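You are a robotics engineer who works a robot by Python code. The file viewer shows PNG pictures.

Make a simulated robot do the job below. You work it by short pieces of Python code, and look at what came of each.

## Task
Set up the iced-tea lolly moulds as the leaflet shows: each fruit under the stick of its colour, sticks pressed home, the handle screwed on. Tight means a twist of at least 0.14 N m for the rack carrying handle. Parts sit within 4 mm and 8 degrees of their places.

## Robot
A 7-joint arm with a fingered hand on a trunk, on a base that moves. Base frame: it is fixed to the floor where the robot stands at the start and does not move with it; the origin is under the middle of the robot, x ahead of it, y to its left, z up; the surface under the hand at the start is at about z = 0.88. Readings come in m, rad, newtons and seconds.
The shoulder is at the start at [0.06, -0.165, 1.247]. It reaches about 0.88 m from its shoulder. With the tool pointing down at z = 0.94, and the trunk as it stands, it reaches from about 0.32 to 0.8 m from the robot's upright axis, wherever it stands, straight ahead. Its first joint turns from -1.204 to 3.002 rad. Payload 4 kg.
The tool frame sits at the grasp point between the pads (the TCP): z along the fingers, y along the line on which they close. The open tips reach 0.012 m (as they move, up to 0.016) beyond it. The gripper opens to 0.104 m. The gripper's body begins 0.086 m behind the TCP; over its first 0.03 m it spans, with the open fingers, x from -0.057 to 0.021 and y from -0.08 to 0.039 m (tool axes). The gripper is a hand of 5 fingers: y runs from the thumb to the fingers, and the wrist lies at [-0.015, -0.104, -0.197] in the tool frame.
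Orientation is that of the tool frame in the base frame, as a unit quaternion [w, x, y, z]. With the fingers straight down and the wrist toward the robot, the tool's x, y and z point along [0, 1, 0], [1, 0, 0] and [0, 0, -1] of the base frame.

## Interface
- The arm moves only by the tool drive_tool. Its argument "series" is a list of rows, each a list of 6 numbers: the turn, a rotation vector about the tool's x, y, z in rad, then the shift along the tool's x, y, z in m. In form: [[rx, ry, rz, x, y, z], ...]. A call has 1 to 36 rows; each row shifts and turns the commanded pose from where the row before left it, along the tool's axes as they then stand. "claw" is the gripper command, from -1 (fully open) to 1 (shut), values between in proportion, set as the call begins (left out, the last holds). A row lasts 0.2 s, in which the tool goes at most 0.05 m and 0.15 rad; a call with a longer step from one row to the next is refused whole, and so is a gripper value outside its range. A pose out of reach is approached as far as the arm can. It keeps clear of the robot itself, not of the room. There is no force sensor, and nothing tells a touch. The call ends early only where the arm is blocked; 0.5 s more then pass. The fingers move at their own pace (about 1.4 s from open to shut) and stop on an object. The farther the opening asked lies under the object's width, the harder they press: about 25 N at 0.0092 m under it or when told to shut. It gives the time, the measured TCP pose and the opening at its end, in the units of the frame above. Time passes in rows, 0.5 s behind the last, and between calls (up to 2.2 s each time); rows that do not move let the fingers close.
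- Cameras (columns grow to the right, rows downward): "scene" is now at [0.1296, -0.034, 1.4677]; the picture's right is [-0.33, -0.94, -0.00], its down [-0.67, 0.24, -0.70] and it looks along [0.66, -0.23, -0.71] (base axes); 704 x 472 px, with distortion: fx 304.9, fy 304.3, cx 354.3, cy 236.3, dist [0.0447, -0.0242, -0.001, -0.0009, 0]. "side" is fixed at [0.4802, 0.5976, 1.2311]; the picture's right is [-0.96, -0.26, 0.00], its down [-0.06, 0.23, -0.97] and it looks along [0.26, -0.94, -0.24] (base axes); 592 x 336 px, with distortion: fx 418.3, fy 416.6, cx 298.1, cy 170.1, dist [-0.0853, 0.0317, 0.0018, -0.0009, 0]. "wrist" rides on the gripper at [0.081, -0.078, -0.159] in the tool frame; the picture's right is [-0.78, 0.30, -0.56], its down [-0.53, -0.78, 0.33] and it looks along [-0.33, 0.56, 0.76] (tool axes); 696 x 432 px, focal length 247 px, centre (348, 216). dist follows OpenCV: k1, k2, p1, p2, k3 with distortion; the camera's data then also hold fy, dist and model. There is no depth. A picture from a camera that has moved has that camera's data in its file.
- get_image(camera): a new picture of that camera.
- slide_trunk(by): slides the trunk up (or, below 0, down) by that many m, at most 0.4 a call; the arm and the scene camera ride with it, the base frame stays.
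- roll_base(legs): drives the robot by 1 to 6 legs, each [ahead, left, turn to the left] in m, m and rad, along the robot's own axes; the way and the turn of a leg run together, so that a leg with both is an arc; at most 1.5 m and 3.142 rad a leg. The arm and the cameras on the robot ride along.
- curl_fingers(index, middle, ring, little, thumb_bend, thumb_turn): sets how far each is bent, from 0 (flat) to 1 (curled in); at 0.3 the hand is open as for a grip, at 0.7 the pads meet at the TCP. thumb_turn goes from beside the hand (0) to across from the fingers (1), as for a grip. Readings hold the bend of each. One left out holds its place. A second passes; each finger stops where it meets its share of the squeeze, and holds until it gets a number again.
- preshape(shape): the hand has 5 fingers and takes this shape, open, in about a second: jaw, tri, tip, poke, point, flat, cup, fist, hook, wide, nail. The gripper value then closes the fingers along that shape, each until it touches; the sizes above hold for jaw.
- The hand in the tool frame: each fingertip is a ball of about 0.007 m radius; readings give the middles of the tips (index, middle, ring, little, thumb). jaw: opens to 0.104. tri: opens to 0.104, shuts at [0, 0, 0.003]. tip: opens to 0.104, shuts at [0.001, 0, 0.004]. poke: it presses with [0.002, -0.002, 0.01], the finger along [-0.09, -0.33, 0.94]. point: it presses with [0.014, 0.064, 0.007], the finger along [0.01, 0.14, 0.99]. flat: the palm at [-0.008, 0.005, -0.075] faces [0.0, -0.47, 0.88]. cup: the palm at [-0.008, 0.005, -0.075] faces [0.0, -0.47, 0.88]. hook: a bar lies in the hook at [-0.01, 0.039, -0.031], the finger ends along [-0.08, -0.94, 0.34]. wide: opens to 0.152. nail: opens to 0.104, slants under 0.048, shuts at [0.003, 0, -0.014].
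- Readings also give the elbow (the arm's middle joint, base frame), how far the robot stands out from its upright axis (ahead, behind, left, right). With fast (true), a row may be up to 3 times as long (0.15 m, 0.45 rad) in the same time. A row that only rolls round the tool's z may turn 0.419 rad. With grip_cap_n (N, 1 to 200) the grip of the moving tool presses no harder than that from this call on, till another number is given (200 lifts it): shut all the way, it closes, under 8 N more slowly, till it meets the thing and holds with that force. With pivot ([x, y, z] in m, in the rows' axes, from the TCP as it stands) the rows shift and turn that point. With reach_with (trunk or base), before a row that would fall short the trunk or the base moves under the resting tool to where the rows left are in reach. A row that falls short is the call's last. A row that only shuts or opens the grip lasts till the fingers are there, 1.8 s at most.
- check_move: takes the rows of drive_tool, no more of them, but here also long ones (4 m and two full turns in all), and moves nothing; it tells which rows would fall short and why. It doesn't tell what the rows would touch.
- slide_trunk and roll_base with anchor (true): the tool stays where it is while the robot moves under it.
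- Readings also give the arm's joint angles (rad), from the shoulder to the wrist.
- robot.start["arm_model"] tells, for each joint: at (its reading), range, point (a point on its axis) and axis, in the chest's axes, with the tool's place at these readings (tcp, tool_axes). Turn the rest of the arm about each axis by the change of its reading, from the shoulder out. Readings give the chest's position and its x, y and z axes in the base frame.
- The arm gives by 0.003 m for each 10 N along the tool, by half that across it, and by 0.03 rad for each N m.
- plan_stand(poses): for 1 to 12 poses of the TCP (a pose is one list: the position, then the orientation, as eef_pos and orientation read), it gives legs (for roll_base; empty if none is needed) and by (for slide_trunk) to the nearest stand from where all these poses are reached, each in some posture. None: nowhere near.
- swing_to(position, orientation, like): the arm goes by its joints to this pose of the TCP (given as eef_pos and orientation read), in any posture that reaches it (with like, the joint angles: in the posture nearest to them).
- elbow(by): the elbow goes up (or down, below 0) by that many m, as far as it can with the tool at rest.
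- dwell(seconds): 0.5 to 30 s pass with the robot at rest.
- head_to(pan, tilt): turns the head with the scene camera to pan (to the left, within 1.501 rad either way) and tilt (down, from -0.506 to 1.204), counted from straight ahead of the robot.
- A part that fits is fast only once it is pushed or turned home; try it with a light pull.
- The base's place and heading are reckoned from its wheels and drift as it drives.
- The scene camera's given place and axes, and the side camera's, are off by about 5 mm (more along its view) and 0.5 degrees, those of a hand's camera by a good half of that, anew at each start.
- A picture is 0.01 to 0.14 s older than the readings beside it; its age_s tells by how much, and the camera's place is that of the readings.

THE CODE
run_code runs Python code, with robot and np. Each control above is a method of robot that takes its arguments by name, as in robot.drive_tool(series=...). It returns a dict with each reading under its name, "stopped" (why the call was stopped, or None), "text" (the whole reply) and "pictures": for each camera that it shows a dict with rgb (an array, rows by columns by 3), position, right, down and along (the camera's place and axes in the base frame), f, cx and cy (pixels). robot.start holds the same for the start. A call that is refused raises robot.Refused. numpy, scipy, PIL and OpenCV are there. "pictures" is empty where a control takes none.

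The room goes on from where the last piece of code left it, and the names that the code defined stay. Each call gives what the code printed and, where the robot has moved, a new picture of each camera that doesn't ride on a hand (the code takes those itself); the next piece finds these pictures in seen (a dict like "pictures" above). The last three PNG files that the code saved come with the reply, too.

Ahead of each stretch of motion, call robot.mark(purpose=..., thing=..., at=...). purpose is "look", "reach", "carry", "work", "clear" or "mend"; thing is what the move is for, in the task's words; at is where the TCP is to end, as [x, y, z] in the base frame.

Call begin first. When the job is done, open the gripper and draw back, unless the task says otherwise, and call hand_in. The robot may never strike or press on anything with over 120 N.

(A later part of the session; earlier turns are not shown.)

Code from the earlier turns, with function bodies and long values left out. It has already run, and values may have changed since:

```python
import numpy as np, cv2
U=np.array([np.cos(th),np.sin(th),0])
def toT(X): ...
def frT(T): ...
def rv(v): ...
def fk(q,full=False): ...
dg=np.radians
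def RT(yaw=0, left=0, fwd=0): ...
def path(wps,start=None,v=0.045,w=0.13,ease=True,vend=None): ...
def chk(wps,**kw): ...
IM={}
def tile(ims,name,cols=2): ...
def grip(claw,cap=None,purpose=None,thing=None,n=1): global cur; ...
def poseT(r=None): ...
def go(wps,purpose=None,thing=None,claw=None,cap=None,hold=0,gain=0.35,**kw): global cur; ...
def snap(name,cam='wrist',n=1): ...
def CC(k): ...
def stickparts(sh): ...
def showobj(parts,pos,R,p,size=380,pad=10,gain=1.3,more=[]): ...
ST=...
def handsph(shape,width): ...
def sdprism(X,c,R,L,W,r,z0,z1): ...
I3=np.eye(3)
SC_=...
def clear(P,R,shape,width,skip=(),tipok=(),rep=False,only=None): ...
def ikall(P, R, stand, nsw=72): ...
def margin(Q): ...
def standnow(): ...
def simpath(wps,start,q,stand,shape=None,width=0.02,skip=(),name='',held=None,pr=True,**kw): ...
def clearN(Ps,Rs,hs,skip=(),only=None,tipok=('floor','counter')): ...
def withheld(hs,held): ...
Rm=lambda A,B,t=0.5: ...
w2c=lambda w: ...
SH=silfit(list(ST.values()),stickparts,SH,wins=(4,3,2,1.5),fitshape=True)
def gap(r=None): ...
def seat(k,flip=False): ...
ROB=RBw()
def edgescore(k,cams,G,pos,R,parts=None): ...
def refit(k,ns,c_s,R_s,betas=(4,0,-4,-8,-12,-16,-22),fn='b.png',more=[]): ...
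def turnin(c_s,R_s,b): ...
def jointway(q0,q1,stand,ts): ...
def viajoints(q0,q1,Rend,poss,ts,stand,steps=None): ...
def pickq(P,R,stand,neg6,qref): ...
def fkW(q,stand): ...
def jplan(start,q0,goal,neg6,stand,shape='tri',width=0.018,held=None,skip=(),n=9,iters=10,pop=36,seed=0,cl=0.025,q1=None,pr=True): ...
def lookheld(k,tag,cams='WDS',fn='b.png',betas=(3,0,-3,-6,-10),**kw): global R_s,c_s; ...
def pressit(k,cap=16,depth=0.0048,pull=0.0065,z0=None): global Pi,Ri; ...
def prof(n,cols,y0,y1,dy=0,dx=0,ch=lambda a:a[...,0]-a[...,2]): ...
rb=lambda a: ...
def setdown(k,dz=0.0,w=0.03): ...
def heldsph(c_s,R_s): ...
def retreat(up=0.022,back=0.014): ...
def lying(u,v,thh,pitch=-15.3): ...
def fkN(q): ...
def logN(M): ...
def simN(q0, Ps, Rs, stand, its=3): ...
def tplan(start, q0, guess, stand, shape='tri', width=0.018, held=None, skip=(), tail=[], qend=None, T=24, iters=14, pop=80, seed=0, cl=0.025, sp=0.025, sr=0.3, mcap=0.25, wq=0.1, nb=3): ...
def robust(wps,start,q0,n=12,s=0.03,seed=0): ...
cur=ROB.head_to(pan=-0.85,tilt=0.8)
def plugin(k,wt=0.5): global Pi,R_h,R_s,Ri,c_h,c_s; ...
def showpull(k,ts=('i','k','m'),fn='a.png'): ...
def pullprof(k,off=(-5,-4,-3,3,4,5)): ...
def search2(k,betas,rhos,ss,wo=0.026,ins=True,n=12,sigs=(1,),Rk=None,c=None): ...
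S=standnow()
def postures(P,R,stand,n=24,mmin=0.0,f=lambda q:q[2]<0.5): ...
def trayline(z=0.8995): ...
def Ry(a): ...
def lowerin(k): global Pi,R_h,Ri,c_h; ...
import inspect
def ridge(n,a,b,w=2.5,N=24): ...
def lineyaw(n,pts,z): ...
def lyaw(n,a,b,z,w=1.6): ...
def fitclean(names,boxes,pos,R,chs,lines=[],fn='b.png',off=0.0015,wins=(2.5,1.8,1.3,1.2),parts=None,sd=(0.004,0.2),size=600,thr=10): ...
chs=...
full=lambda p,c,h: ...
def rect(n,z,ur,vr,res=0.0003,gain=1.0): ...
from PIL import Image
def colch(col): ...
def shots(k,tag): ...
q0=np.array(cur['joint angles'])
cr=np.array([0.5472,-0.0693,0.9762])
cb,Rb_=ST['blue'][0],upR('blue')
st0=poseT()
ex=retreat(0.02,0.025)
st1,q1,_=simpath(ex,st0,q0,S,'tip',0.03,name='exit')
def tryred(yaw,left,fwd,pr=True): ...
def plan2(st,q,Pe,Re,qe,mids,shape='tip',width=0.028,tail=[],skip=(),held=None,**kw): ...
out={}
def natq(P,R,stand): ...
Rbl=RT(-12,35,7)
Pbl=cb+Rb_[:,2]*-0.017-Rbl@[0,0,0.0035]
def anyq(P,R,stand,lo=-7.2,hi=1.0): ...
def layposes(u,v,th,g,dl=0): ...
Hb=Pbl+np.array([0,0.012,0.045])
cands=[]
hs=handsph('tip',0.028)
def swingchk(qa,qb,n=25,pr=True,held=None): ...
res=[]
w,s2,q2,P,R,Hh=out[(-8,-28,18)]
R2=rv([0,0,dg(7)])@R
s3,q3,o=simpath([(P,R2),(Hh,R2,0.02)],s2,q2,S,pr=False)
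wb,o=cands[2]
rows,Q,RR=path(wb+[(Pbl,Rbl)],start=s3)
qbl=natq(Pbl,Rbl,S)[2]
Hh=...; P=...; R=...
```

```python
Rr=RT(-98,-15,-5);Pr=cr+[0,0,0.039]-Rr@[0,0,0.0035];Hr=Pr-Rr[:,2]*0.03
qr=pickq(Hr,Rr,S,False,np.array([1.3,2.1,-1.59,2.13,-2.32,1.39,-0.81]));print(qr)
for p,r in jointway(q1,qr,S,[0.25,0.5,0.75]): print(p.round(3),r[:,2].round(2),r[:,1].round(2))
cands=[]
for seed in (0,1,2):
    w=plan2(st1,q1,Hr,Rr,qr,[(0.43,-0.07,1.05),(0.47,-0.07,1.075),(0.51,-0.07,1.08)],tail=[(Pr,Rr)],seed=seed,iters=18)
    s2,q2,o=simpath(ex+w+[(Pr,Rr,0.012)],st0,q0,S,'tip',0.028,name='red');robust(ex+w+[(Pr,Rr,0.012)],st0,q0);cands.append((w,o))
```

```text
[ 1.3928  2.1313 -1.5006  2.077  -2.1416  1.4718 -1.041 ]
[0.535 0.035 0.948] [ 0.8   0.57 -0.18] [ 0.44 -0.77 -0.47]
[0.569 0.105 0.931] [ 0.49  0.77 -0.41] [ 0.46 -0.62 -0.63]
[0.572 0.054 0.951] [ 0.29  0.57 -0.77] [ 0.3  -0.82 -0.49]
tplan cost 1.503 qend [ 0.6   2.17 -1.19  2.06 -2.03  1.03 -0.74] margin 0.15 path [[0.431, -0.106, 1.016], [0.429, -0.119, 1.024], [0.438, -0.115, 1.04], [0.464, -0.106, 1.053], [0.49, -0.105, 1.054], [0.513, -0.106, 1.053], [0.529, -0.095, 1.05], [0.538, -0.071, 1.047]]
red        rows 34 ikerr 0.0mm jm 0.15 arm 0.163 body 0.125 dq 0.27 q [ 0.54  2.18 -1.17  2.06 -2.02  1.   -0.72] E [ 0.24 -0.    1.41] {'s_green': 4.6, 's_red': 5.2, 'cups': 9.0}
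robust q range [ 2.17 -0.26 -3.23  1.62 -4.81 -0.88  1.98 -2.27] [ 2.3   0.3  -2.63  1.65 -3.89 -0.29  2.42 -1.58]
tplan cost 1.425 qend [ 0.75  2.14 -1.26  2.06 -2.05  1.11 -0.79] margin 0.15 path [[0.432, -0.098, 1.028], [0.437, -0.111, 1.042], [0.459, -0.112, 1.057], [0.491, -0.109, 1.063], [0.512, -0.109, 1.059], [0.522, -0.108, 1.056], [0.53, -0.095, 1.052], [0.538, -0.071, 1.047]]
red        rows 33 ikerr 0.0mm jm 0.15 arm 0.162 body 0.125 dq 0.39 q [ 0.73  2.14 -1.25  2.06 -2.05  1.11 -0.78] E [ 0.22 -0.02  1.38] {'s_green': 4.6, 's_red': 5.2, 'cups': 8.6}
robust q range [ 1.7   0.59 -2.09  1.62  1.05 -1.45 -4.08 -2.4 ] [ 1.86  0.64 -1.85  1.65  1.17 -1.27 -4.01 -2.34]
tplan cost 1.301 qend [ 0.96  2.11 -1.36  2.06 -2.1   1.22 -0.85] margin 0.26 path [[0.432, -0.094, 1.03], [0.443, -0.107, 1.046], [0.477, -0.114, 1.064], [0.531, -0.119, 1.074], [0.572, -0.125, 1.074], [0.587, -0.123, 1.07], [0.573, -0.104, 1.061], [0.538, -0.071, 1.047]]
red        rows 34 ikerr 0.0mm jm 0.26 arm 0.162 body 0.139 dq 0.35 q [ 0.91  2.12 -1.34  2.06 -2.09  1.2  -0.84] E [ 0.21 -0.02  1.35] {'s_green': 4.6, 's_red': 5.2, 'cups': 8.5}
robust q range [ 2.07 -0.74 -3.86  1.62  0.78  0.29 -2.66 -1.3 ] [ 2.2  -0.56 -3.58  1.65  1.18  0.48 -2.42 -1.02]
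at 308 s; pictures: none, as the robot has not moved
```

```python
print(standnow(),S)
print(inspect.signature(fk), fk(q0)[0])
Cq=rv([0,0,S[2]]);print(Cq@fk(q0)[0]+[S[0],S[1],S[3]],poseT()[0])
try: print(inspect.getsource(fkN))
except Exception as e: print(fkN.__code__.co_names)
print(fkN(q0[None])[0])
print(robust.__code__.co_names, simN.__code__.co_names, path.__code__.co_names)
rows,Q,RR=path(ex+cands[2][0],start=st0);Qn,err,X=simN(q0,Q[None],RR[None],S,its=4);print(Qn[0,-1],err.max())
```

```text
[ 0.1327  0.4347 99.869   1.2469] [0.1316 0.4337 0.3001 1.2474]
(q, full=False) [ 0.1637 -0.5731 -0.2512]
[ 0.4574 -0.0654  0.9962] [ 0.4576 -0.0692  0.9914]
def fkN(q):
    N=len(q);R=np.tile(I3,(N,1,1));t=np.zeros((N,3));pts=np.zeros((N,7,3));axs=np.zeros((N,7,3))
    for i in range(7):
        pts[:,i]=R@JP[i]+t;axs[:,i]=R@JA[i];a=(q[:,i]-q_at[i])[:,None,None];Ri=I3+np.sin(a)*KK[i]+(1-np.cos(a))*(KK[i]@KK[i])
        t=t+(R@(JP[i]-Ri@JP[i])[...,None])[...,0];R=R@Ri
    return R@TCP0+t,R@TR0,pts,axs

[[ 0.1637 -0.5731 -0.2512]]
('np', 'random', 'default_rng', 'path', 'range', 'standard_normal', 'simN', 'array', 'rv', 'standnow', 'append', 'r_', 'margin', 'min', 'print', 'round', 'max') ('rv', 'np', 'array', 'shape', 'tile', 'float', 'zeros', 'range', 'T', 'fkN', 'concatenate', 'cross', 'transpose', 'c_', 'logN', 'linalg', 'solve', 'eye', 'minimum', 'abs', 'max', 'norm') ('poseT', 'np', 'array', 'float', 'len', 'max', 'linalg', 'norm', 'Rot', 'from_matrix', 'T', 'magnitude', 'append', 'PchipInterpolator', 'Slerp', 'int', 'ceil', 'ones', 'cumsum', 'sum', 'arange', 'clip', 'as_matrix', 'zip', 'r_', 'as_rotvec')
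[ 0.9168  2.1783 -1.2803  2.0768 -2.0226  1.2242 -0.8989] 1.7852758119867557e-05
at 308 s; pictures: none, as the robot has not moved
```

```python
import types,dis
def gnames(code):
    s={i.argval for i in dis.get_instructions(code) if i.opname in('LOAD_GLOBAL','LOAD_NAME')}
    for c_ in code.co_consts:
        if isinstance(c_,types.CodeType): s|=gnames(c_)
    return s
mine=set('k f fn Pt Rt p2 R2 ims n h p c a r P0 R0_ w_ nm b z P dr R_ cams G Ph Rh c0 R0h chs bx ns pts Rs0 sg ln L dz cj Rj nsi Pti Rti bxi ci Ri_ full bxr im kk nn tp Q c2_ R2_ e q0 cr cb Rb_ s_ left fwd R m d q E yaw st0 ex st1 q1 Rr Pr Hr qr t0 w s2 q2 o qb wq res ok i ang Rbl Pbl out Hh s3 q3 Hb qref qe wb s4 q4 dS St y cB RBh gR u v th Rk Rk2 Rk3 P1 R1 P2 m1 d1 qa m2 d2 qb_ o1 o2 be cl best seed cands q1t qs s2_ q2_ w2 hs up Pe sink dev Ps rows RR oo qbl Cq Qn err X ridge lineyaw lyaw fitclean rect colch shots plan2 natq anyq layposes swingchk tryred p2g R2g bx2 bx3 bx4 Image time io types'.split())
fs={n_:g_ for n_,g_ in list(globals().items()) if isinstance(g_,types.FunctionType) and g_.__globals__ is globals()}
fs.update({'SC_'+n_:g_ for n_,g_ in SC_.items()})
for n_,g_ in vars(type(ROB)).items():
    if isinstance(g_,types.FunctionType): fs['ROB.'+n_]=g_
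for n_,g_ in fs.items():
    hit=gnames(g_.__code__)&mine
    if hit: print(n_,hit)
print(gnames(toT.__code__),gnames(frT.__code__),gnames(standnow.__code__))
```

```text
save {'Image'}
zoom {'Image'}
topview {'Image'}
tile {'Image'}
fetchcup {'G'}
fitcup {'G'}
fitcupW {'G'}
standnow {'th'}
rollto {'th'}
lyaw {'ridge'}
tryred {'st0', 'cr', 'Rbl', 'Pbl', 'st1', 'q0', 'ex'}
layposes {'cB', 'RBh', 'Rb_'}
swingchk {'hs'}
gnames {'types'}
{'np', 'V', 'U', 'float'} {'np', 'U', 'float', 'EZ', 'V'} {'np', 'th', 'toT', 'cur'}
at 308 s; pictures: none, as the robot has not moved
```

```python
th=float(np.arctan2(U[1],U[0]));print(th,standnow(),S)
KEEP={n_ for g_ in fs.values() for n_ in gnames(g_.__code__) if n_ in globals() and not isinstance(globals()[n_],(types.FunctionType,types.ModuleType,type))}
print(sorted(KEEP))
for w,o in cands: robust(ex+w+[(Pr,Rr,0.012)],st0,q0)
w,o=cands[2];rows,Q,RR=path(ex+w+[(Pr,Rr,0.012)],start=st0)
for p,r,oo in list(zip(Q,RR,o))[::2]: print(p.round(3),r[:,2].round(2),r[:,1].round(2),oo[:7].round(2),oo[11:].round(2))
```

```text
-0.4310963252425994 [0.1327 0.4347 0.3001 1.2469] [0.1316 0.4337 0.3001 1.2474]
['AM', 'BENCH', 'BERRY', 'BT', 'CAL', 'CD', 'CH', 'CL', 'CMD', 'CWd', 'DONE', 'DR', 'DRF', 'EX', 'EZ', 'FG', 'FR', 'FSLOT', 'G', 'Gp', 'I3', 'IM', 'JA', 'JJ', 'JP', 'JR', 'KK', 'LOG', 'MC', 'OB', 'PE', 'Pbl', 'Pi', 'R0', 'RB', 'RBh', 'RK', 'ROB', 'RT0', 'RV', 'R_h', 'R_s', 'Rb_', 'Rbl', 'Rg', 'Ri', 'Rp', 'S', 'SC_', 'SH', 'SHO', 'SLOT', 'SLOTS', 'ST', 'ST0', 'S_A', 'TA', 'TCP0', 'TCR', 'TCp', 'TIP', 'TP', 'TR0', 'TZ', 'U', 'V', 'W0', 'WOF', 'WP', 'WT', 'ZF', 'ZR', '_d', '_k', '_q4', 'a_', 'b_', 'cB', 'c_', 'c_h', 'c_s', 'cr', 'cur', 'dg', 'ex', 'half', 'hs', 'mid', 'q0', 'q_at', 'robot', 'st0', 'st1', 'stand0', 'th']
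robust q range [ 0.45  2.17 -1.21  2.04 -2.04  0.93 -0.74  0.14] [ 0.63  2.21 -1.13  2.06 -1.99  1.05 -0.71  0.16]
robust q range [ 0.65  2.13 -1.31  2.04 -2.08  1.06 -0.8   0.14] [ 0.81  2.16 -1.2   2.06 -2.02  1.15 -0.76  0.16]
robust q range [ 0.85  2.11 -1.4   2.04 -2.11  1.16 -0.86  0.25] [ 1.    2.13 -1.3   2.06 -2.06  1.24 -0.83  0.27]
[ 0.45  -0.069  0.997] [ 0.98  0.18 -0.08] [ 0.18 -0.98  0.  ] [ 0.5   1.85 -2.23  2.   -0.99 -1.72 -1.69] [ 0.29 -0.03  1.31]
[ 0.433 -0.074  1.014] [ 0.98  0.18 -0.09] [ 0.18 -0.98 -0.  ] [ 0.47  1.91 -2.25  2.02 -1.03 -1.73 -1.65] [ 0.28 -0.03  1.33]
[ 0.432 -0.085  1.023] [ 0.97  0.21 -0.1 ] [ 0.18 -0.95 -0.25] [ 0.41  2.04 -2.18  2.05 -1.12 -1.48 -1.4 ] [ 0.26 -0.02  1.37]
[ 0.433 -0.097  1.032] [ 0.96  0.28 -0.09] [ 0.2  -0.85 -0.48] [ 0.34  2.13 -2.12  2.   -1.28 -1.29 -1.07] [ 0.26 -0.    1.4 ]
[ 0.44  -0.106  1.043] [ 0.91  0.41 -0.07] [ 0.26 -0.7  -0.66] [ 0.27  2.16 -2.07  1.87 -1.54 -1.22 -0.68] [0.27 0.   1.41]
[ 0.456 -0.111  1.055] [ 0.8  0.6 -0.1] [ 0.35 -0.58 -0.74] [ 0.19  2.14 -1.98  1.67 -1.81 -1.25 -0.42] [0.28 0.01 1.41]
[ 0.48  -0.114  1.065] [ 0.63  0.76 -0.17] [ 0.43 -0.52 -0.74] [ 0.11  2.11 -1.85  1.48 -2.03 -1.3  -0.3 ] [0.3  0.01 1.41]
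[ 0.509 -0.117  1.072] [ 0.43  0.86 -0.27] [ 0.52 -0.48 -0.71] [ 0.03  2.08 -1.7   1.3  -2.21 -1.33 -0.27] [0.32 0.01 1.4 ]
[ 0.535 -0.12   1.074] [ 0.26  0.88 -0.4 ] [ 0.6  -0.48 -0.64] [-0.04  2.07 -1.55  1.18 -2.35 -1.31 -0.31] [0.33 0.01 1.39]
[ 0.556 -0.123  1.074] [ 0.22  0.78 -0.59] [ 0.67 -0.56 -0.48] [-0.06  2.15 -1.47  1.26 -2.37 -1.11 -0.48] [0.33 0.02 1.42]
[ 0.575 -0.125  1.074] [ 0.25  0.62 -0.74] [ 0.71 -0.64 -0.29] [-0.02  2.23 -1.41  1.41 -2.33 -0.85 -0.68] [0.32 0.03 1.44]
[ 0.585 -0.125  1.071] [ 0.35  0.43 -0.83] [ 0.68 -0.73 -0.09] [ 0.15  2.3  -1.4   1.62 -2.21 -0.48 -0.97] [0.29 0.04 1.46]
[ 0.584 -0.117  1.067] [ 0.46  0.25 -0.85] [ 0.52 -0.85  0.03] [ 0.71  2.3  -1.46  1.85 -2.08  0.13 -1.3 ] [0.18 0.   1.41]
[ 0.572 -0.103  1.06 ] [ 0.47  0.14 -0.87] [ 0.3  -0.95  0.01] [ 1.03  2.29 -1.49  2.   -2.25  0.63 -1.13] [ 0.15 -0.01  1.36]
[ 0.554 -0.086  1.054] [ 0.39  0.07 -0.92] [ 0.09 -1.   -0.04] [ 0.99  2.25 -1.4   2.08 -2.18  0.95 -0.98] [ 0.16 -0.01  1.36]
[ 0.538 -0.071  1.047] [ 0.27  0.05 -0.96] [-0.12 -0.99 -0.08] [ 0.92  2.18 -1.28  2.08 -2.02  1.23 -0.9 ] [ 0.19 -0.02  1.36]
[ 0.543 -0.07   1.026] [ 0.27  0.05 -0.96] [-0.12 -0.99 -0.08] [ 0.91  2.14 -1.33  2.07 -2.07  1.2  -0.85] [ 0.2  -0.02  1.35]
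at 308 s; pictures: none, as the robot has not moved
```

```python
candsB=cands
wA,s2,q2,PA,RA,HA=out[(-8,-28,18)];RA2=rv([0,0,dg(7)])@RA
s3,q3,o=simpath([(PA,RA2),(HA,RA2,0.02)],s2,q2,S,pr=False)
qe=natq(Hb,Rbl,S)[2];candsA=[]
for seed in (4,5,6):
    wb=plan2(s3,q3,Hb,Rbl,qe,[(0.59,-0.10,1.085),(0.65,-0.075,1.06),(0.74,-0.10,1.035)],tail=[(Pbl,Rbl)],seed=seed,iters=24,wq=0.2)
    s4,q4,o=simpath(wb+[(Pbl,Rbl)],s3,q3,S,'tip',0.024,name='blue');robust(wb+[(Pbl,Rbl)],s3,q3);candsA.append((wb,o))
# route B onward
w,o=candsB[2];s2b,q2b,o=simpath(ex+w+[(Pr,Rr,0.012)],st0,q0,S,pr=False);Rr2=rv([0,0,dg(7)])@Rr
s3b,q3b,o=simpath([(Pr,Rr2),(Hr,Rr2,0.02)],s2b,q2b,S,pr=False)
for seed in (0,1):
    wb=plan2(s3b,q3b,Hb,Rbl,qe,[(0.59,-0.07,1.06),(0.66,-0.075,1.06),(0.75,-0.11,1.03)],tail=[(Pbl,Rbl)],seed=seed,iters=18,wq=0.2)
    s4,q4,o=simpath(wb+[(Pbl,Rbl)],s3b,q3b,S,'tip',0.024,name='blue B');robust(wb+[(Pbl,Rbl)],s3b,q3b)
```

```text
tplan cost 1.550 qend [ 1.27  1.2  -2.02  0.6  -1.98  0.32 -2.76] margin 0.24 path [[0.624, -0.103, 1.056], [0.667, -0.099, 1.042], [0.675, -0.064, 1.016], [0.681, -0.056, 1.012], [0.718, -0.071, 1.019], [0.769, -0.105, 1.013], [0.804, -0.147, 0.99], [0.817, -0.195, 0.949]]
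blue       rows 23 ikerr 0.0mm jm 0.21 arm 0.044 body 0.148 dq 0.43 q [ 1.22  1.2  -1.91  0.6  -2.02  0.34 -2.79] E [0.45 0.04 1.2 ] {'rim': 1.5, 's_blue': 2.7, 's_red': 14.5}
robust q range [ 1.11  1.19 -2.11  0.56 -2.09  0.29 -2.9   0.1 ] [ 1.3   1.23 -1.65  0.63 -1.93  0.39 -2.68  0.26]
tplan cost 1.576 qend [ 1.28  1.19 -2.04  0.6  -1.98  0.31 -2.76] margin 0.25 path [[0.573, -0.085, 1.076], [0.611, -0.081, 1.072], [0.653, -0.063, 1.046], [0.685, -0.071, 1.043], [0.711, -0.086, 1.054], [0.734, -0.111, 1.05], [0.769, -0.146, 1.015], [0.817, -0.195, 0.949]]
blue       rows 22 ikerr 0.0mm jm 0.21 arm 0.044 body 0.156 dq 0.55 q [ 1.22  1.2  -1.89  0.6  -2.03  0.34 -2.79] E [0.45 0.04 1.2 ] {'rim': 1.5, 's_blue': 2.7, 'bench': 15.0}
robust q range [ 1.16  1.19 -2.09  0.56 -2.07  0.29 -2.9   0.1 ] [ 1.3   1.23 -1.77  0.63 -1.94  0.38 -2.68  0.31]
tplan cost 2.071 qend [ 1.04  1.21 -1.52  0.6  -2.15  0.4  -2.88] margin 0.12 path [[0.581, -0.097, 1.076], [0.619, -0.104, 1.079], [0.659, -0.096, 1.06], [0.697, -0.111, 1.047], [0.736, -0.127, 1.033], [0.768, -0.144, 1.007], [0.795, -0.165, 0.98], [0.817, -0.195, 0.949]]
blue       rows 23 ikerr 0.0mm jm 0.11 arm 0.042 body 0.136 dq 0.64 q [ 1.02  1.21 -1.49  0.6  -2.16  0.4  -2.89] E [0.44 0.04 1.18] {'rim': 1.5, 's_blue': 2.7, 'bench': 15.0}
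robust q range [ 0.99  1.19 -1.66  0.56 -2.21  0.35 -2.97  0.04] [ 1.1   1.23 -1.38  0.63 -2.05  0.44 -2.84  0.14]
tplan cost 1.232 qend [ 1.28  1.19 -2.04  0.6  -1.98  0.31 -2.76] margin 0.25 path [[0.601, -0.083, 1.075], [0.644, -0.087, 1.081], [0.674, -0.085, 1.072], [0.707, -0.093, 1.057], [0.751, -0.119, 1.037], [0.79, -0.15, 1.018], [0.814, -0.176, 0.99], [0.817, -0.195, 0.949]]
blue B     rows 24 ikerr 0.0mm jm 0.24 arm 0.044 body 0.149 dq 0.22 q [ 1.28  1.19 -2.03  0.6  -1.98  0.32 -2.76] E [0.45 0.04 1.2 ] {'rim': 1.5, 's_blue': 2.7, 's_red': 15.0}
robust q range [ 1.26  1.17 -2.13  0.56 -2.06  0.27 -2.84  0.16] [ 1.31  1.21 -1.99  0.63 -1.87  0.34 -2.69  0.31]
tplan cost 1.226 qend [ 1.29  1.19 -2.06  0.6  -1.97  0.31 -2.75] margin 0.25 path [[0.567, -0.097, 1.071], [0.605, -0.116, 1.08], [0.655, -0.126, 1.082], [0.706, -0.13, 1.071], [0.747, -0.138, 1.046], [0.772, -0.149, 1.018], [0.794, -0.168, 0.985], [0.817, -0.195, 0.949]]
blue B     rows 24 ikerr 0.0mm jm 0.25 arm 0.044 body 0.142 dq 0.20 q [ 1.28  1.19 -2.05  0.6  -1.97  0.31 -2.75] E [0.45 0.04 1.2 ] {'rim': 1.5, 's_blue': 2.7, 'bench': 15.0}
robust q range [ 1.27  1.17 -2.14  0.56 -2.05  0.27 -2.84  0.16] [ 1.31  1.21 -2.01  0.63 -1.86  0.34 -2.68  0.27]
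at 308 s; pictures: none, as the robot has not moved
```

```python
simpath(wA,poseT(),cur['joint angles'],S,'tip',0.028,name='red');chk(wA)
go(wA[:1],'clear','green stick') if False else None
go(wA,'mend','red stick')
snap('Wr0');snap('Sr0','scene',4);snap('Dr0','side',4)
Pt,Rt=IM['Wr0']['pose'];Rred=rv([0,0,dg(-8.5)])@seat('red')[1]
tile([showobj(stickparts(SH)[:2],cr,Rred,CC(n),size=600,pad=14) for n in ['Wr0','Sr0','Dr0']],'a.png')
```

```text
red        rows 17 ikerr 0.0mm jm 0.26 arm 0.138 body 0.146 dq 0.10 q [-0.05  2.17 -1.54  1.7  -1.7  -1.06 -2.02] E [0.33 0.02 1.42] {'s_green': 3.8, 's_red': 6.9, 'cups': 7.5}
every row is in reach
fingertips at the last pose, as now bent (base frame): [[0.482, -0.307, 1.022], [0.433, -0.307, 1.054], [0.419, -0.319, 1.052], [0.409, -0.329, 1.052], [0.45, -0.279, 1.01]]
t 312.4 P [ 0.5457 -0.0706  1.0184] w 0.0307 stop None q [-0.042, 2.19, -1.541, 1.728, -1.696, -1.056, -2.04] elb [0.329 0.024 1.43 ]
  err mm [-0.4  0.8 -0.8] deg [-0.21  0.   -0.06] rows 17  eef-cam [ 0.3 -1.5  0.2]
at 312 s; pictures: scene, side, a.png
```

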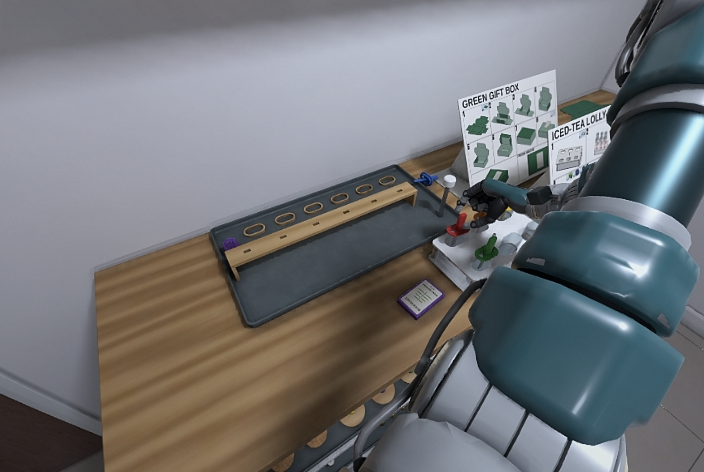

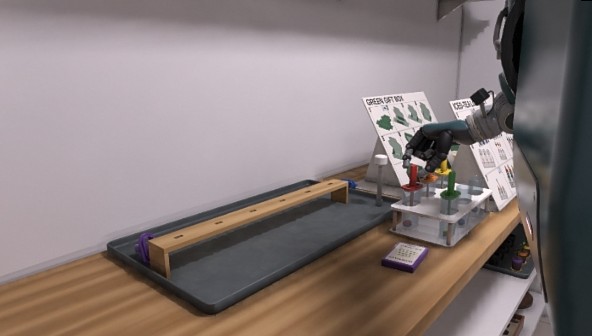

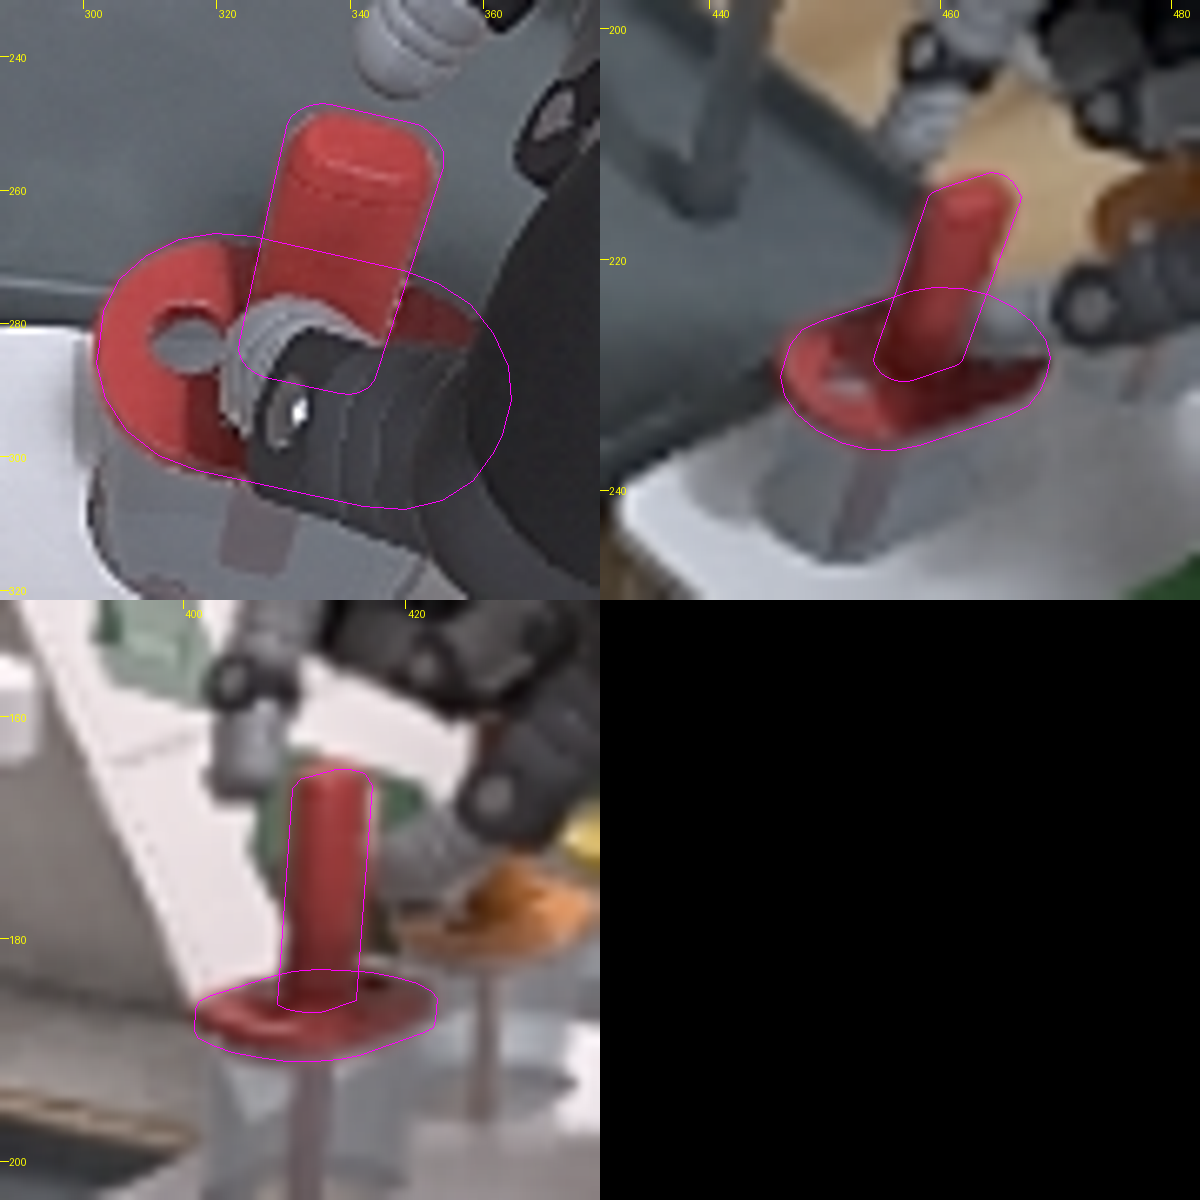

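```python
P0,R0_=poseT();P1=P0+[0.0005,0.0005,-0.002]
go([(P1,R0_,0.004)],'mend','red stick',claw=1,cap=8,hold=3,gain=0);print(gap())
piv=cr+[0,0,0.04];Qz=rv([0,0,dg(8)])
go([(piv+Qz@(P1-piv),Qz@R0_)],'mend','red stick',w=0.05,gain=0);print(gap())
snap('Wr1',n=2);snap('Sr1','scene',4);snap('Dr1','side',4)
tile([showobj(stickparts(SH)[:2],cr,seat('red')[1],CC(n),size=600,pad=14) for n in ['Wr1','Sr1','Dr1']],'a.png')
```

```text
t 313.7 P [ 0.5459 -0.0696  1.0169] w 0.0065 stop None q [-0.042, 2.187, -1.541, 1.728, -1.695, -1.054, -2.044] elb [0.331 0.024 1.43 ]
  err mm [ 0.4 -0.3  0.9] deg [-0.1  -0.06 -0.07] rows 4  eef-cam [-1.6  1.2 -1.6]
0.0093
t 315.0 P [ 0.5466 -0.07    1.0173] w 0.0087 stop None q [-0.07, 2.15, -1.525, 1.627, -1.829, -1.133, -1.986] elb [0.336 0.022 1.418]
  err mm [-0.3  0.5  0.4] deg [ 0.02  0.19 -0.33] rows 4  eef-cam [ 1.1 -1.1  0.1]
0.0081
at 315 s; pictures: scene, side, a.png
```

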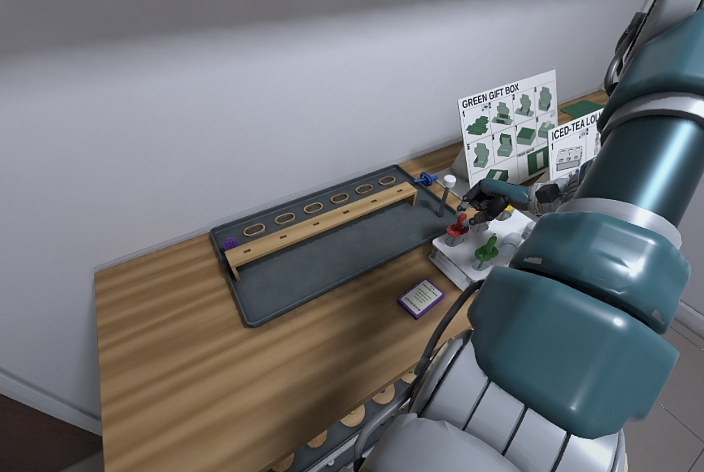

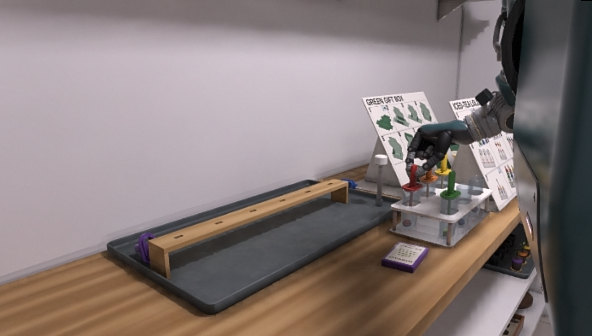

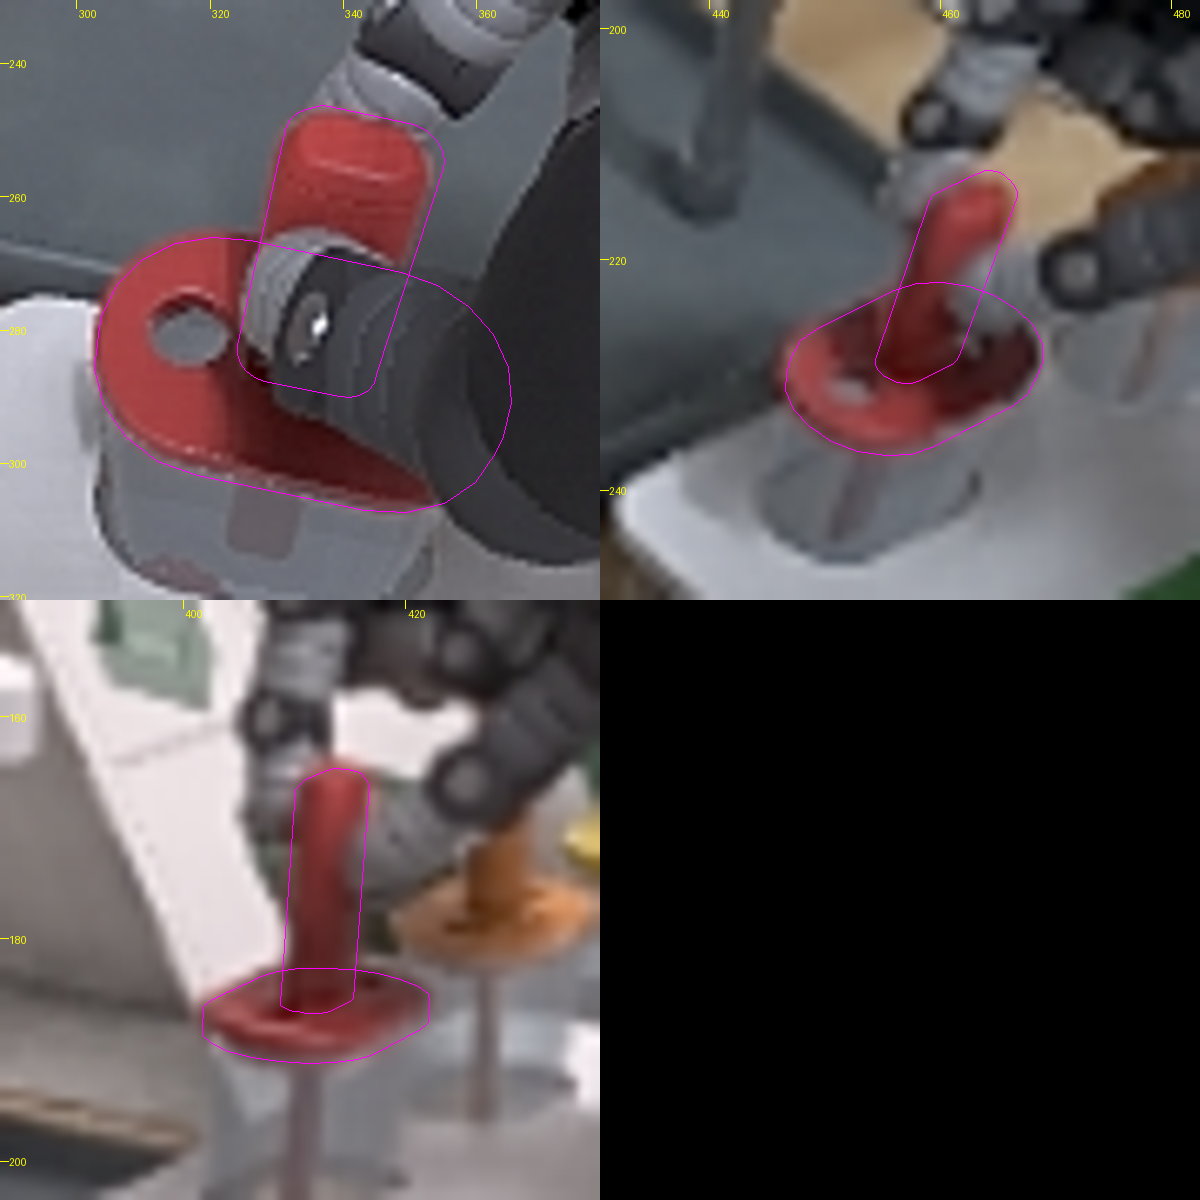

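```python
grip(w2c(0.024),purpose='clear',thing='red stick')
ST['red'][0]=cr.copy()
snap('Wr2',n=2)
P0,R0_=poseT();qc=np.array(cur['joint angles'])
wb=candsA[1][0]
wfull=[(P0-R0_[:,2]*0.03,R0_,0.02)]+wb
s4,q4,o=simpath(wfull+[(Pbl,Rbl)],(P0,R0_),qc,S,'tip',0.024,name='blue');robust(wfull+[(Pbl,Rbl)],(P0,R0_),qc)
s4,q4,o=simpath(wfull,(P0,R0_),qc,S,'tip',0.024,name='hover');chk(wfull)
print(o[:,:7].round(2))
showobj(stickparts(SH)[:2],cr,seat('red')[1],CC('Wr2'),size=600,pad=14).save('a.png')
```

```text
t 316.5 P [ 0.5468 -0.0704  1.0173] w 0.0247 stop None q [-0.068, 2.15, -1.525, 1.627, -1.829, -1.133, -1.986] elb [0.336 0.022 1.418]
  tips [[0.0011, 0.0188, 0.0048], [-0.0095, -0.0037, -0.0494], [-0.0246, -0.0068, -0.0575], [-0.0357, -0.0092, -0.0639], [0.0004, -0.02, 0.0031]] [0.6, 0.94, 0.97, 0.98, 0.6, 1.0]
blue       rows 23 ikerr 0.0mm jm 0.21 arm 0.044 body 0.155 dq 0.52 q [ 1.21  1.2  -1.88  0.6  -2.03  0.34 -2.79] E [0.45 0.04 1.19] {'s_red': 1.5, 'rim': 1.5, 's_blue': 2.7}
robust q range [ 1.17  1.18 -2.14  0.55 -2.04  0.28 -2.89  0.12] [ 1.32  1.22 -1.81  0.63 -1.91  0.36 -2.65  0.3 ]
hover      rows 22 ikerr 0.0mm jm 0.24 arm 0.074 body 0.155 dq 0.50 q [ 1.35  1.31 -1.85  0.8  -2.18  0.48 -2.76] E [0.43 0.02 1.22] {'s_red': 1.5, 's_orange': 12.9, 's_green': 24.6}
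every row is in reach
fingertips at the last pose, as now bent (base frame): [[0.674, -0.533, 0.948], [0.662, -0.499, 0.994], [0.654, -0.503, 1.01], [0.649, -0.506, 1.021], [0.641, -0.512, 0.945]]
[[-0.07  2.14 -1.55  1.59 -1.84 -1.17 -1.95]
 [-0.07  2.17 -1.56  1.57 -1.86 -1.2  -1.92]
 [-0.02  2.14 -1.58  1.5  -1.86 -1.3  -1.91]
 [ 0.02  2.08 -1.57  1.41 -1.87 -1.38 -1.9 ]
 [ 0.06  2.   -1.55  1.3  -1.89 -1.48 -1.86]
 [ 0.08  1.9  -1.5   1.15 -1.92 -1.56 -1.77]
 [ 0.05  1.79 -1.34  0.99 -2.06 -1.53 -1.63]
 [ 0.02  1.75 -1.14  0.93 -2.28 -1.39 -1.53]
 [-0.01  1.76 -1.02  0.93 -2.44 -1.27 -1.47]
 [-0.03  1.81 -0.97  0.96 -2.51 -1.15 -1.48]
 [-0.01  1.88 -1.    1.06 -2.48 -1.02 -1.58]
 [ 0.03  1.94 -1.02  1.16 -2.44 -0.88 -1.68]
 [ 0.09  1.97 -1.05  1.25 -2.4  -0.73 -1.81]
 [ 0.17  1.99 -1.07  1.33 -2.35 -0.57 -1.96]
 [ 0.29  1.98 -1.1   1.41 -2.28 -0.39 -2.14]
 [ 0.53  1.93 -1.2   1.46 -2.19 -0.2  -2.4 ]
 [ 1.03  1.86 -1.47  1.48 -2.19  0.07 -2.63]
 [ 1.42  1.8  -1.74  1.45 -2.48  0.25 -2.51]
 [ 1.44  1.7  -1.79  1.35 -2.53  0.37 -2.47]
 [ 1.41  1.57 -1.8   1.2  -2.46  0.44 -2.53]
 [ 1.38  1.41 -1.83  0.96 -2.3   0.48 -2.67]
 [ 1.35  1.31 -1.85  0.8  -2.18  0.48 -2.76]]
at 316 s; pictures: scene, side, a.png
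```

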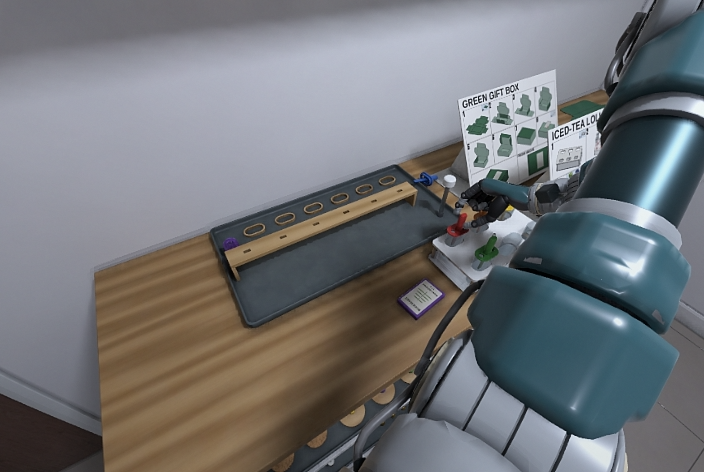

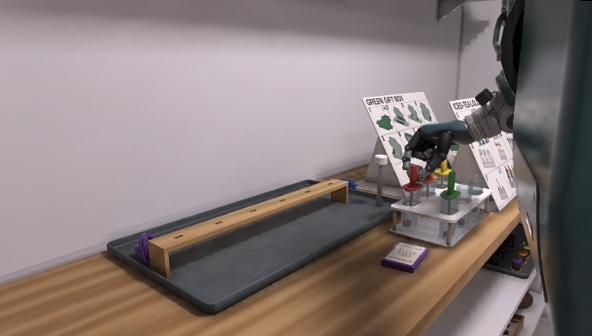

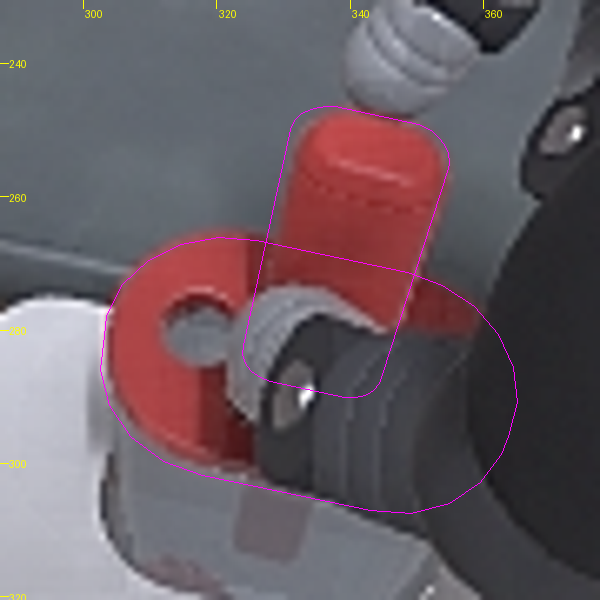

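```python
wfull=[(P0+[0.001,-0.005,0.028],R0_,0.02)]+wb
s4,q4,o=simpath(wfull,(P0,R0_),qc,S,'tip',0.024,name='hover');robust(wfull+[(Pbl,Rbl)],(P0,R0_),qc)
assert o[:,8].min()>0.15
go(wfull,'reach','blue stick')
k='blue'
snap('Wa'+k,n=2);snap('Sa'+k,'scene',4);snap('Da'+k,'side',4)
tile([showobj(stickparts(SH),cb,Rb_,CC(n+k),size=600,pad=25) for n in ['Wa','Sa']],'a.png');Image.fromarray(IM['Wa'+k]['rgb'].astype(np.uint8)).save('b.png')
```

```text
hover      rows 22 ikerr 0.0mm jm 0.24 arm 0.073 body 0.154 dq 0.50 q [ 1.35  1.31 -1.85  0.8  -2.18  0.48 -2.76] E [0.43 0.02 1.22] {'s_red': 6.2, 's_orange': 14.3, 's_green': 26.3}
robust q range [ 1.17  1.18 -2.14  0.55 -2.04  0.28 -2.88  0.12] [ 1.32  1.22 -1.8   0.63 -1.91  0.36 -2.65  0.3 ]
t 322.4 P [ 0.8169 -0.1953  0.9487] w 0.0247 stop None q [1.34, 1.346, -1.796, 0.862, -2.251, 0.517, -2.73] elb [0.422 0.013 1.223]
  err mm [-0.4 -0.5  0.2] deg [ 0.16 -0.17 -0.07] rows 22  eef-cam [ 0.5  0.7 -0.2]
at 322 s; pictures: scene, side, a.png, b.png
```

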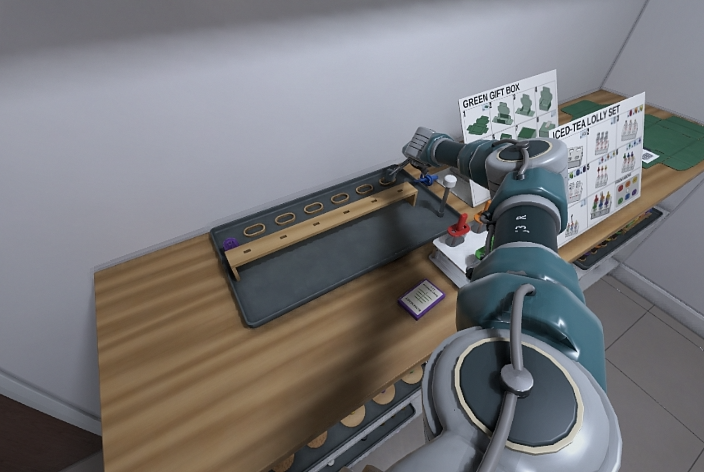

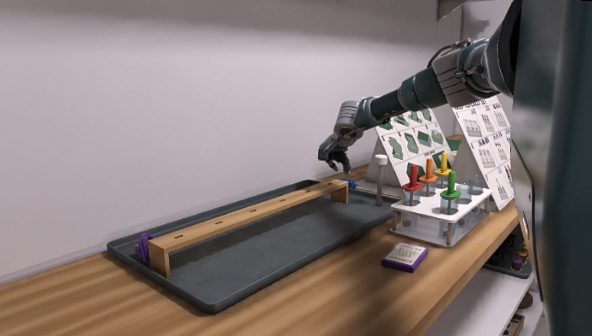

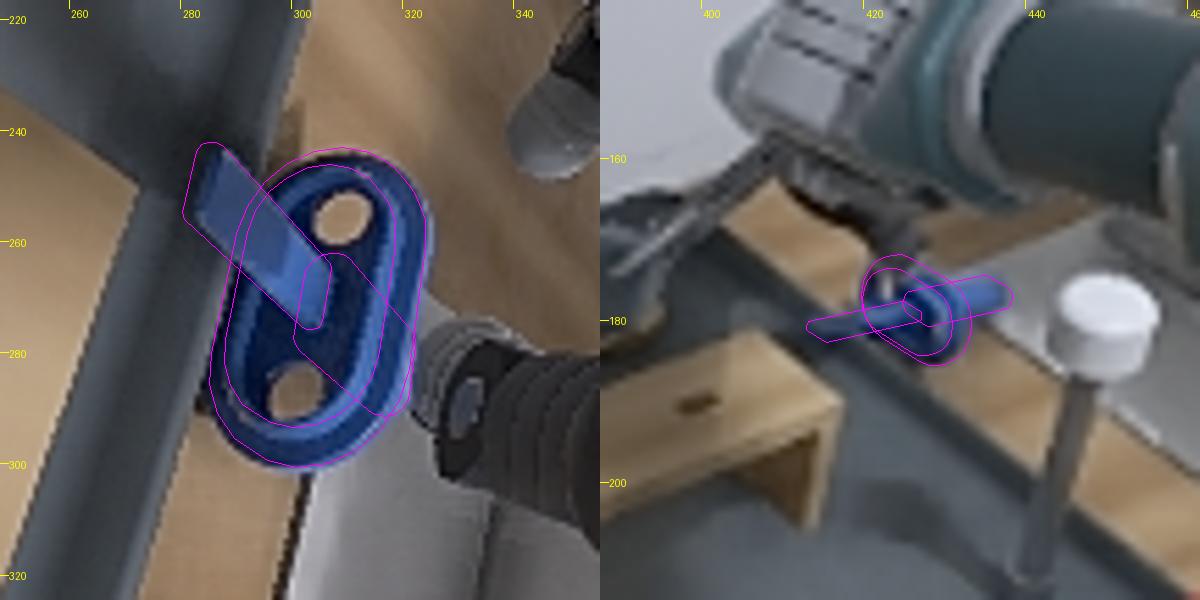

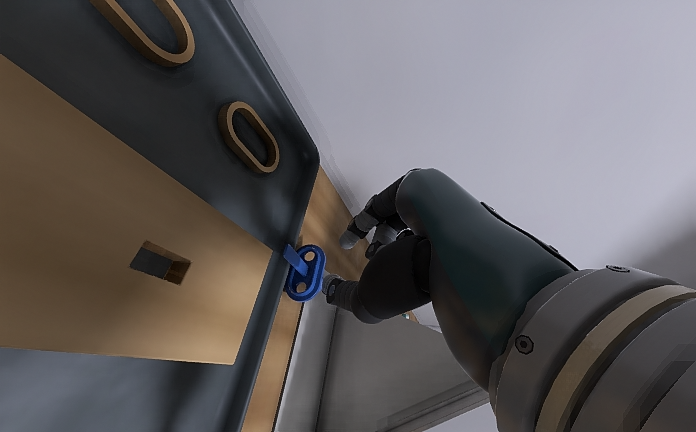

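```python
chs['blue']=lambda a:(a[...,2].astype(float)-a[...,0])*1.5
bxb=[[(275,238,330,305,'blue')],[(408,168,442,190,'blue')],[(310,222,345,250,'blue')]]
p2,R2=fitclean(['Wa'+k,'Sb','Wh'+'green'],bxb,cb,Rb_,chs,fn='a.png',thr=14,sd=(0.002,0.05))
print(p2,cb,R2.round(3))
cb2,Rb2=p2,R2
for s_ in (-0.016,-0.018):
  for a in [(-12,35,7),(-10,33,6),(-12,33,8)]:
    R=RT(*a);P=cb2+Rb2[:,2]*s_-R@[0,0,0.0035];X=hs[0][:,:3]@R.T+P
    hs2=handsph('tip',0.022);X=(hs2[0][:,:3]@R.T+P-cb2)@Rb2
    own=(sdprism(X,np.zeros(3),I3,.055,.033,.0165,-0.0041,.0045)-hs2[0][:,3]).min()
    s4,q4,o=simpath([(P,R,0.012)],poseT(),cur['joint angles'],S,pr=False)
    print(s_,a,P.round(4),'own %.1f'%(own*1e3),clear(P,R,'tip',0.022,rep=True,skip=['s_blue']),q4.round(2),'jm %.2f'%o[:,8].min(),(Rb2.T@R[:,1]).round(2))
```

```text
n [141, 94, 37] med 0.14 offs [-0.   0.  -0.9 -0.8 -0.  -0. ] bias [-0.36 -0.21 -0.13] sd [0.1 0.3 0.2 0.1 0.3 0.1]
[ 0.8156 -0.2236  0.9   ] [ 0.8175 -0.2258  0.8975] [[ 0.999 -0.025  0.03 ]
 [ 0.024 -0.214 -0.977]
 [ 0.031  0.977 -0.213]]
-0.016 (-12, 35, 7) [ 0.8151 -0.206   0.9062] own 2.5 {'rim': np.float64(3.2), 'counter': np.float64(12.1), 'floor': np.float64(17.3), 'bench': np.float64(17.6), 'handle': np.float64(18.5)} [ 1.2   1.23 -1.83  0.64 -2.09  0.36 -2.77] jm 0.23 [0.98 0.1  0.14]
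-0.016 (-10, 33, 6) [ 0.8151 -0.2061  0.9063] own 2.9 {'rim': np.float64(4.0), 'counter': np.float64(12.3), 'handle': np.float64(15.9), 'floor': np.float64(18.0), 'legs': np.float64(23.0)} [ 1.19  1.23 -1.81  0.61 -1.89  0.34 -2.98] jm 0.02 [0.99 0.09 0.12]
-0.016 (-12, 33, 8) [ 0.8151 -0.2061  0.9063] own 2.8 {'rim': np.float64(3.3), 'counter': np.float64(11.8), 'handle': np.float64(13.7), 'floor': np.float64(17.2), 'legs': np.float64(21.7)} [ 1.19  1.24 -1.82  0.64 -2.02  0.33 -2.82] jm 0.18 [0.98 0.12 0.13]
-0.018 (-12, 35, 7) [ 0.8151 -0.204   0.9066] own 4.5 {'rim': np.float64(2.0), 'counter': np.float64(12.5), 'floor': np.float64(16.4), 'legs': np.float64(17.8), 'bench': np.float64(18.0)} [ 1.2   1.23 -1.83  0.65 -2.11  0.37 -2.75] jm 0.24 [0.98 0.1  0.14]
-0.018 (-10, 33, 6) [ 0.815  -0.2041  0.9067] own 4.9 {'rim': np.float64(2.7), 'counter': np.float64(12.7), 'floor': np.float64(17.0), 'handle': np.float64(17.3), 'legs': np.float64(21.5)} [ 1.2   1.23 -1.82  0.62 -1.92  0.35 -2.95] jm 0.05 [0.99 0.09 0.12]
-0.018 (-12, 33, 8) [ 0.815  -0.2041  0.9067] own 4.8 {'rim': np.float64(2.0), 'counter': np.float64(12.2), 'handle': np.float64(15.2), 'floor': np.float64(16.4), 'legs': np.float64(20.2)} [ 1.2   1.24 -1.82  0.65 -2.05  0.34 -2.8 ] jm 0.20 [0.98 0.12 0.13]
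at 322 s; pictures: a.png
```

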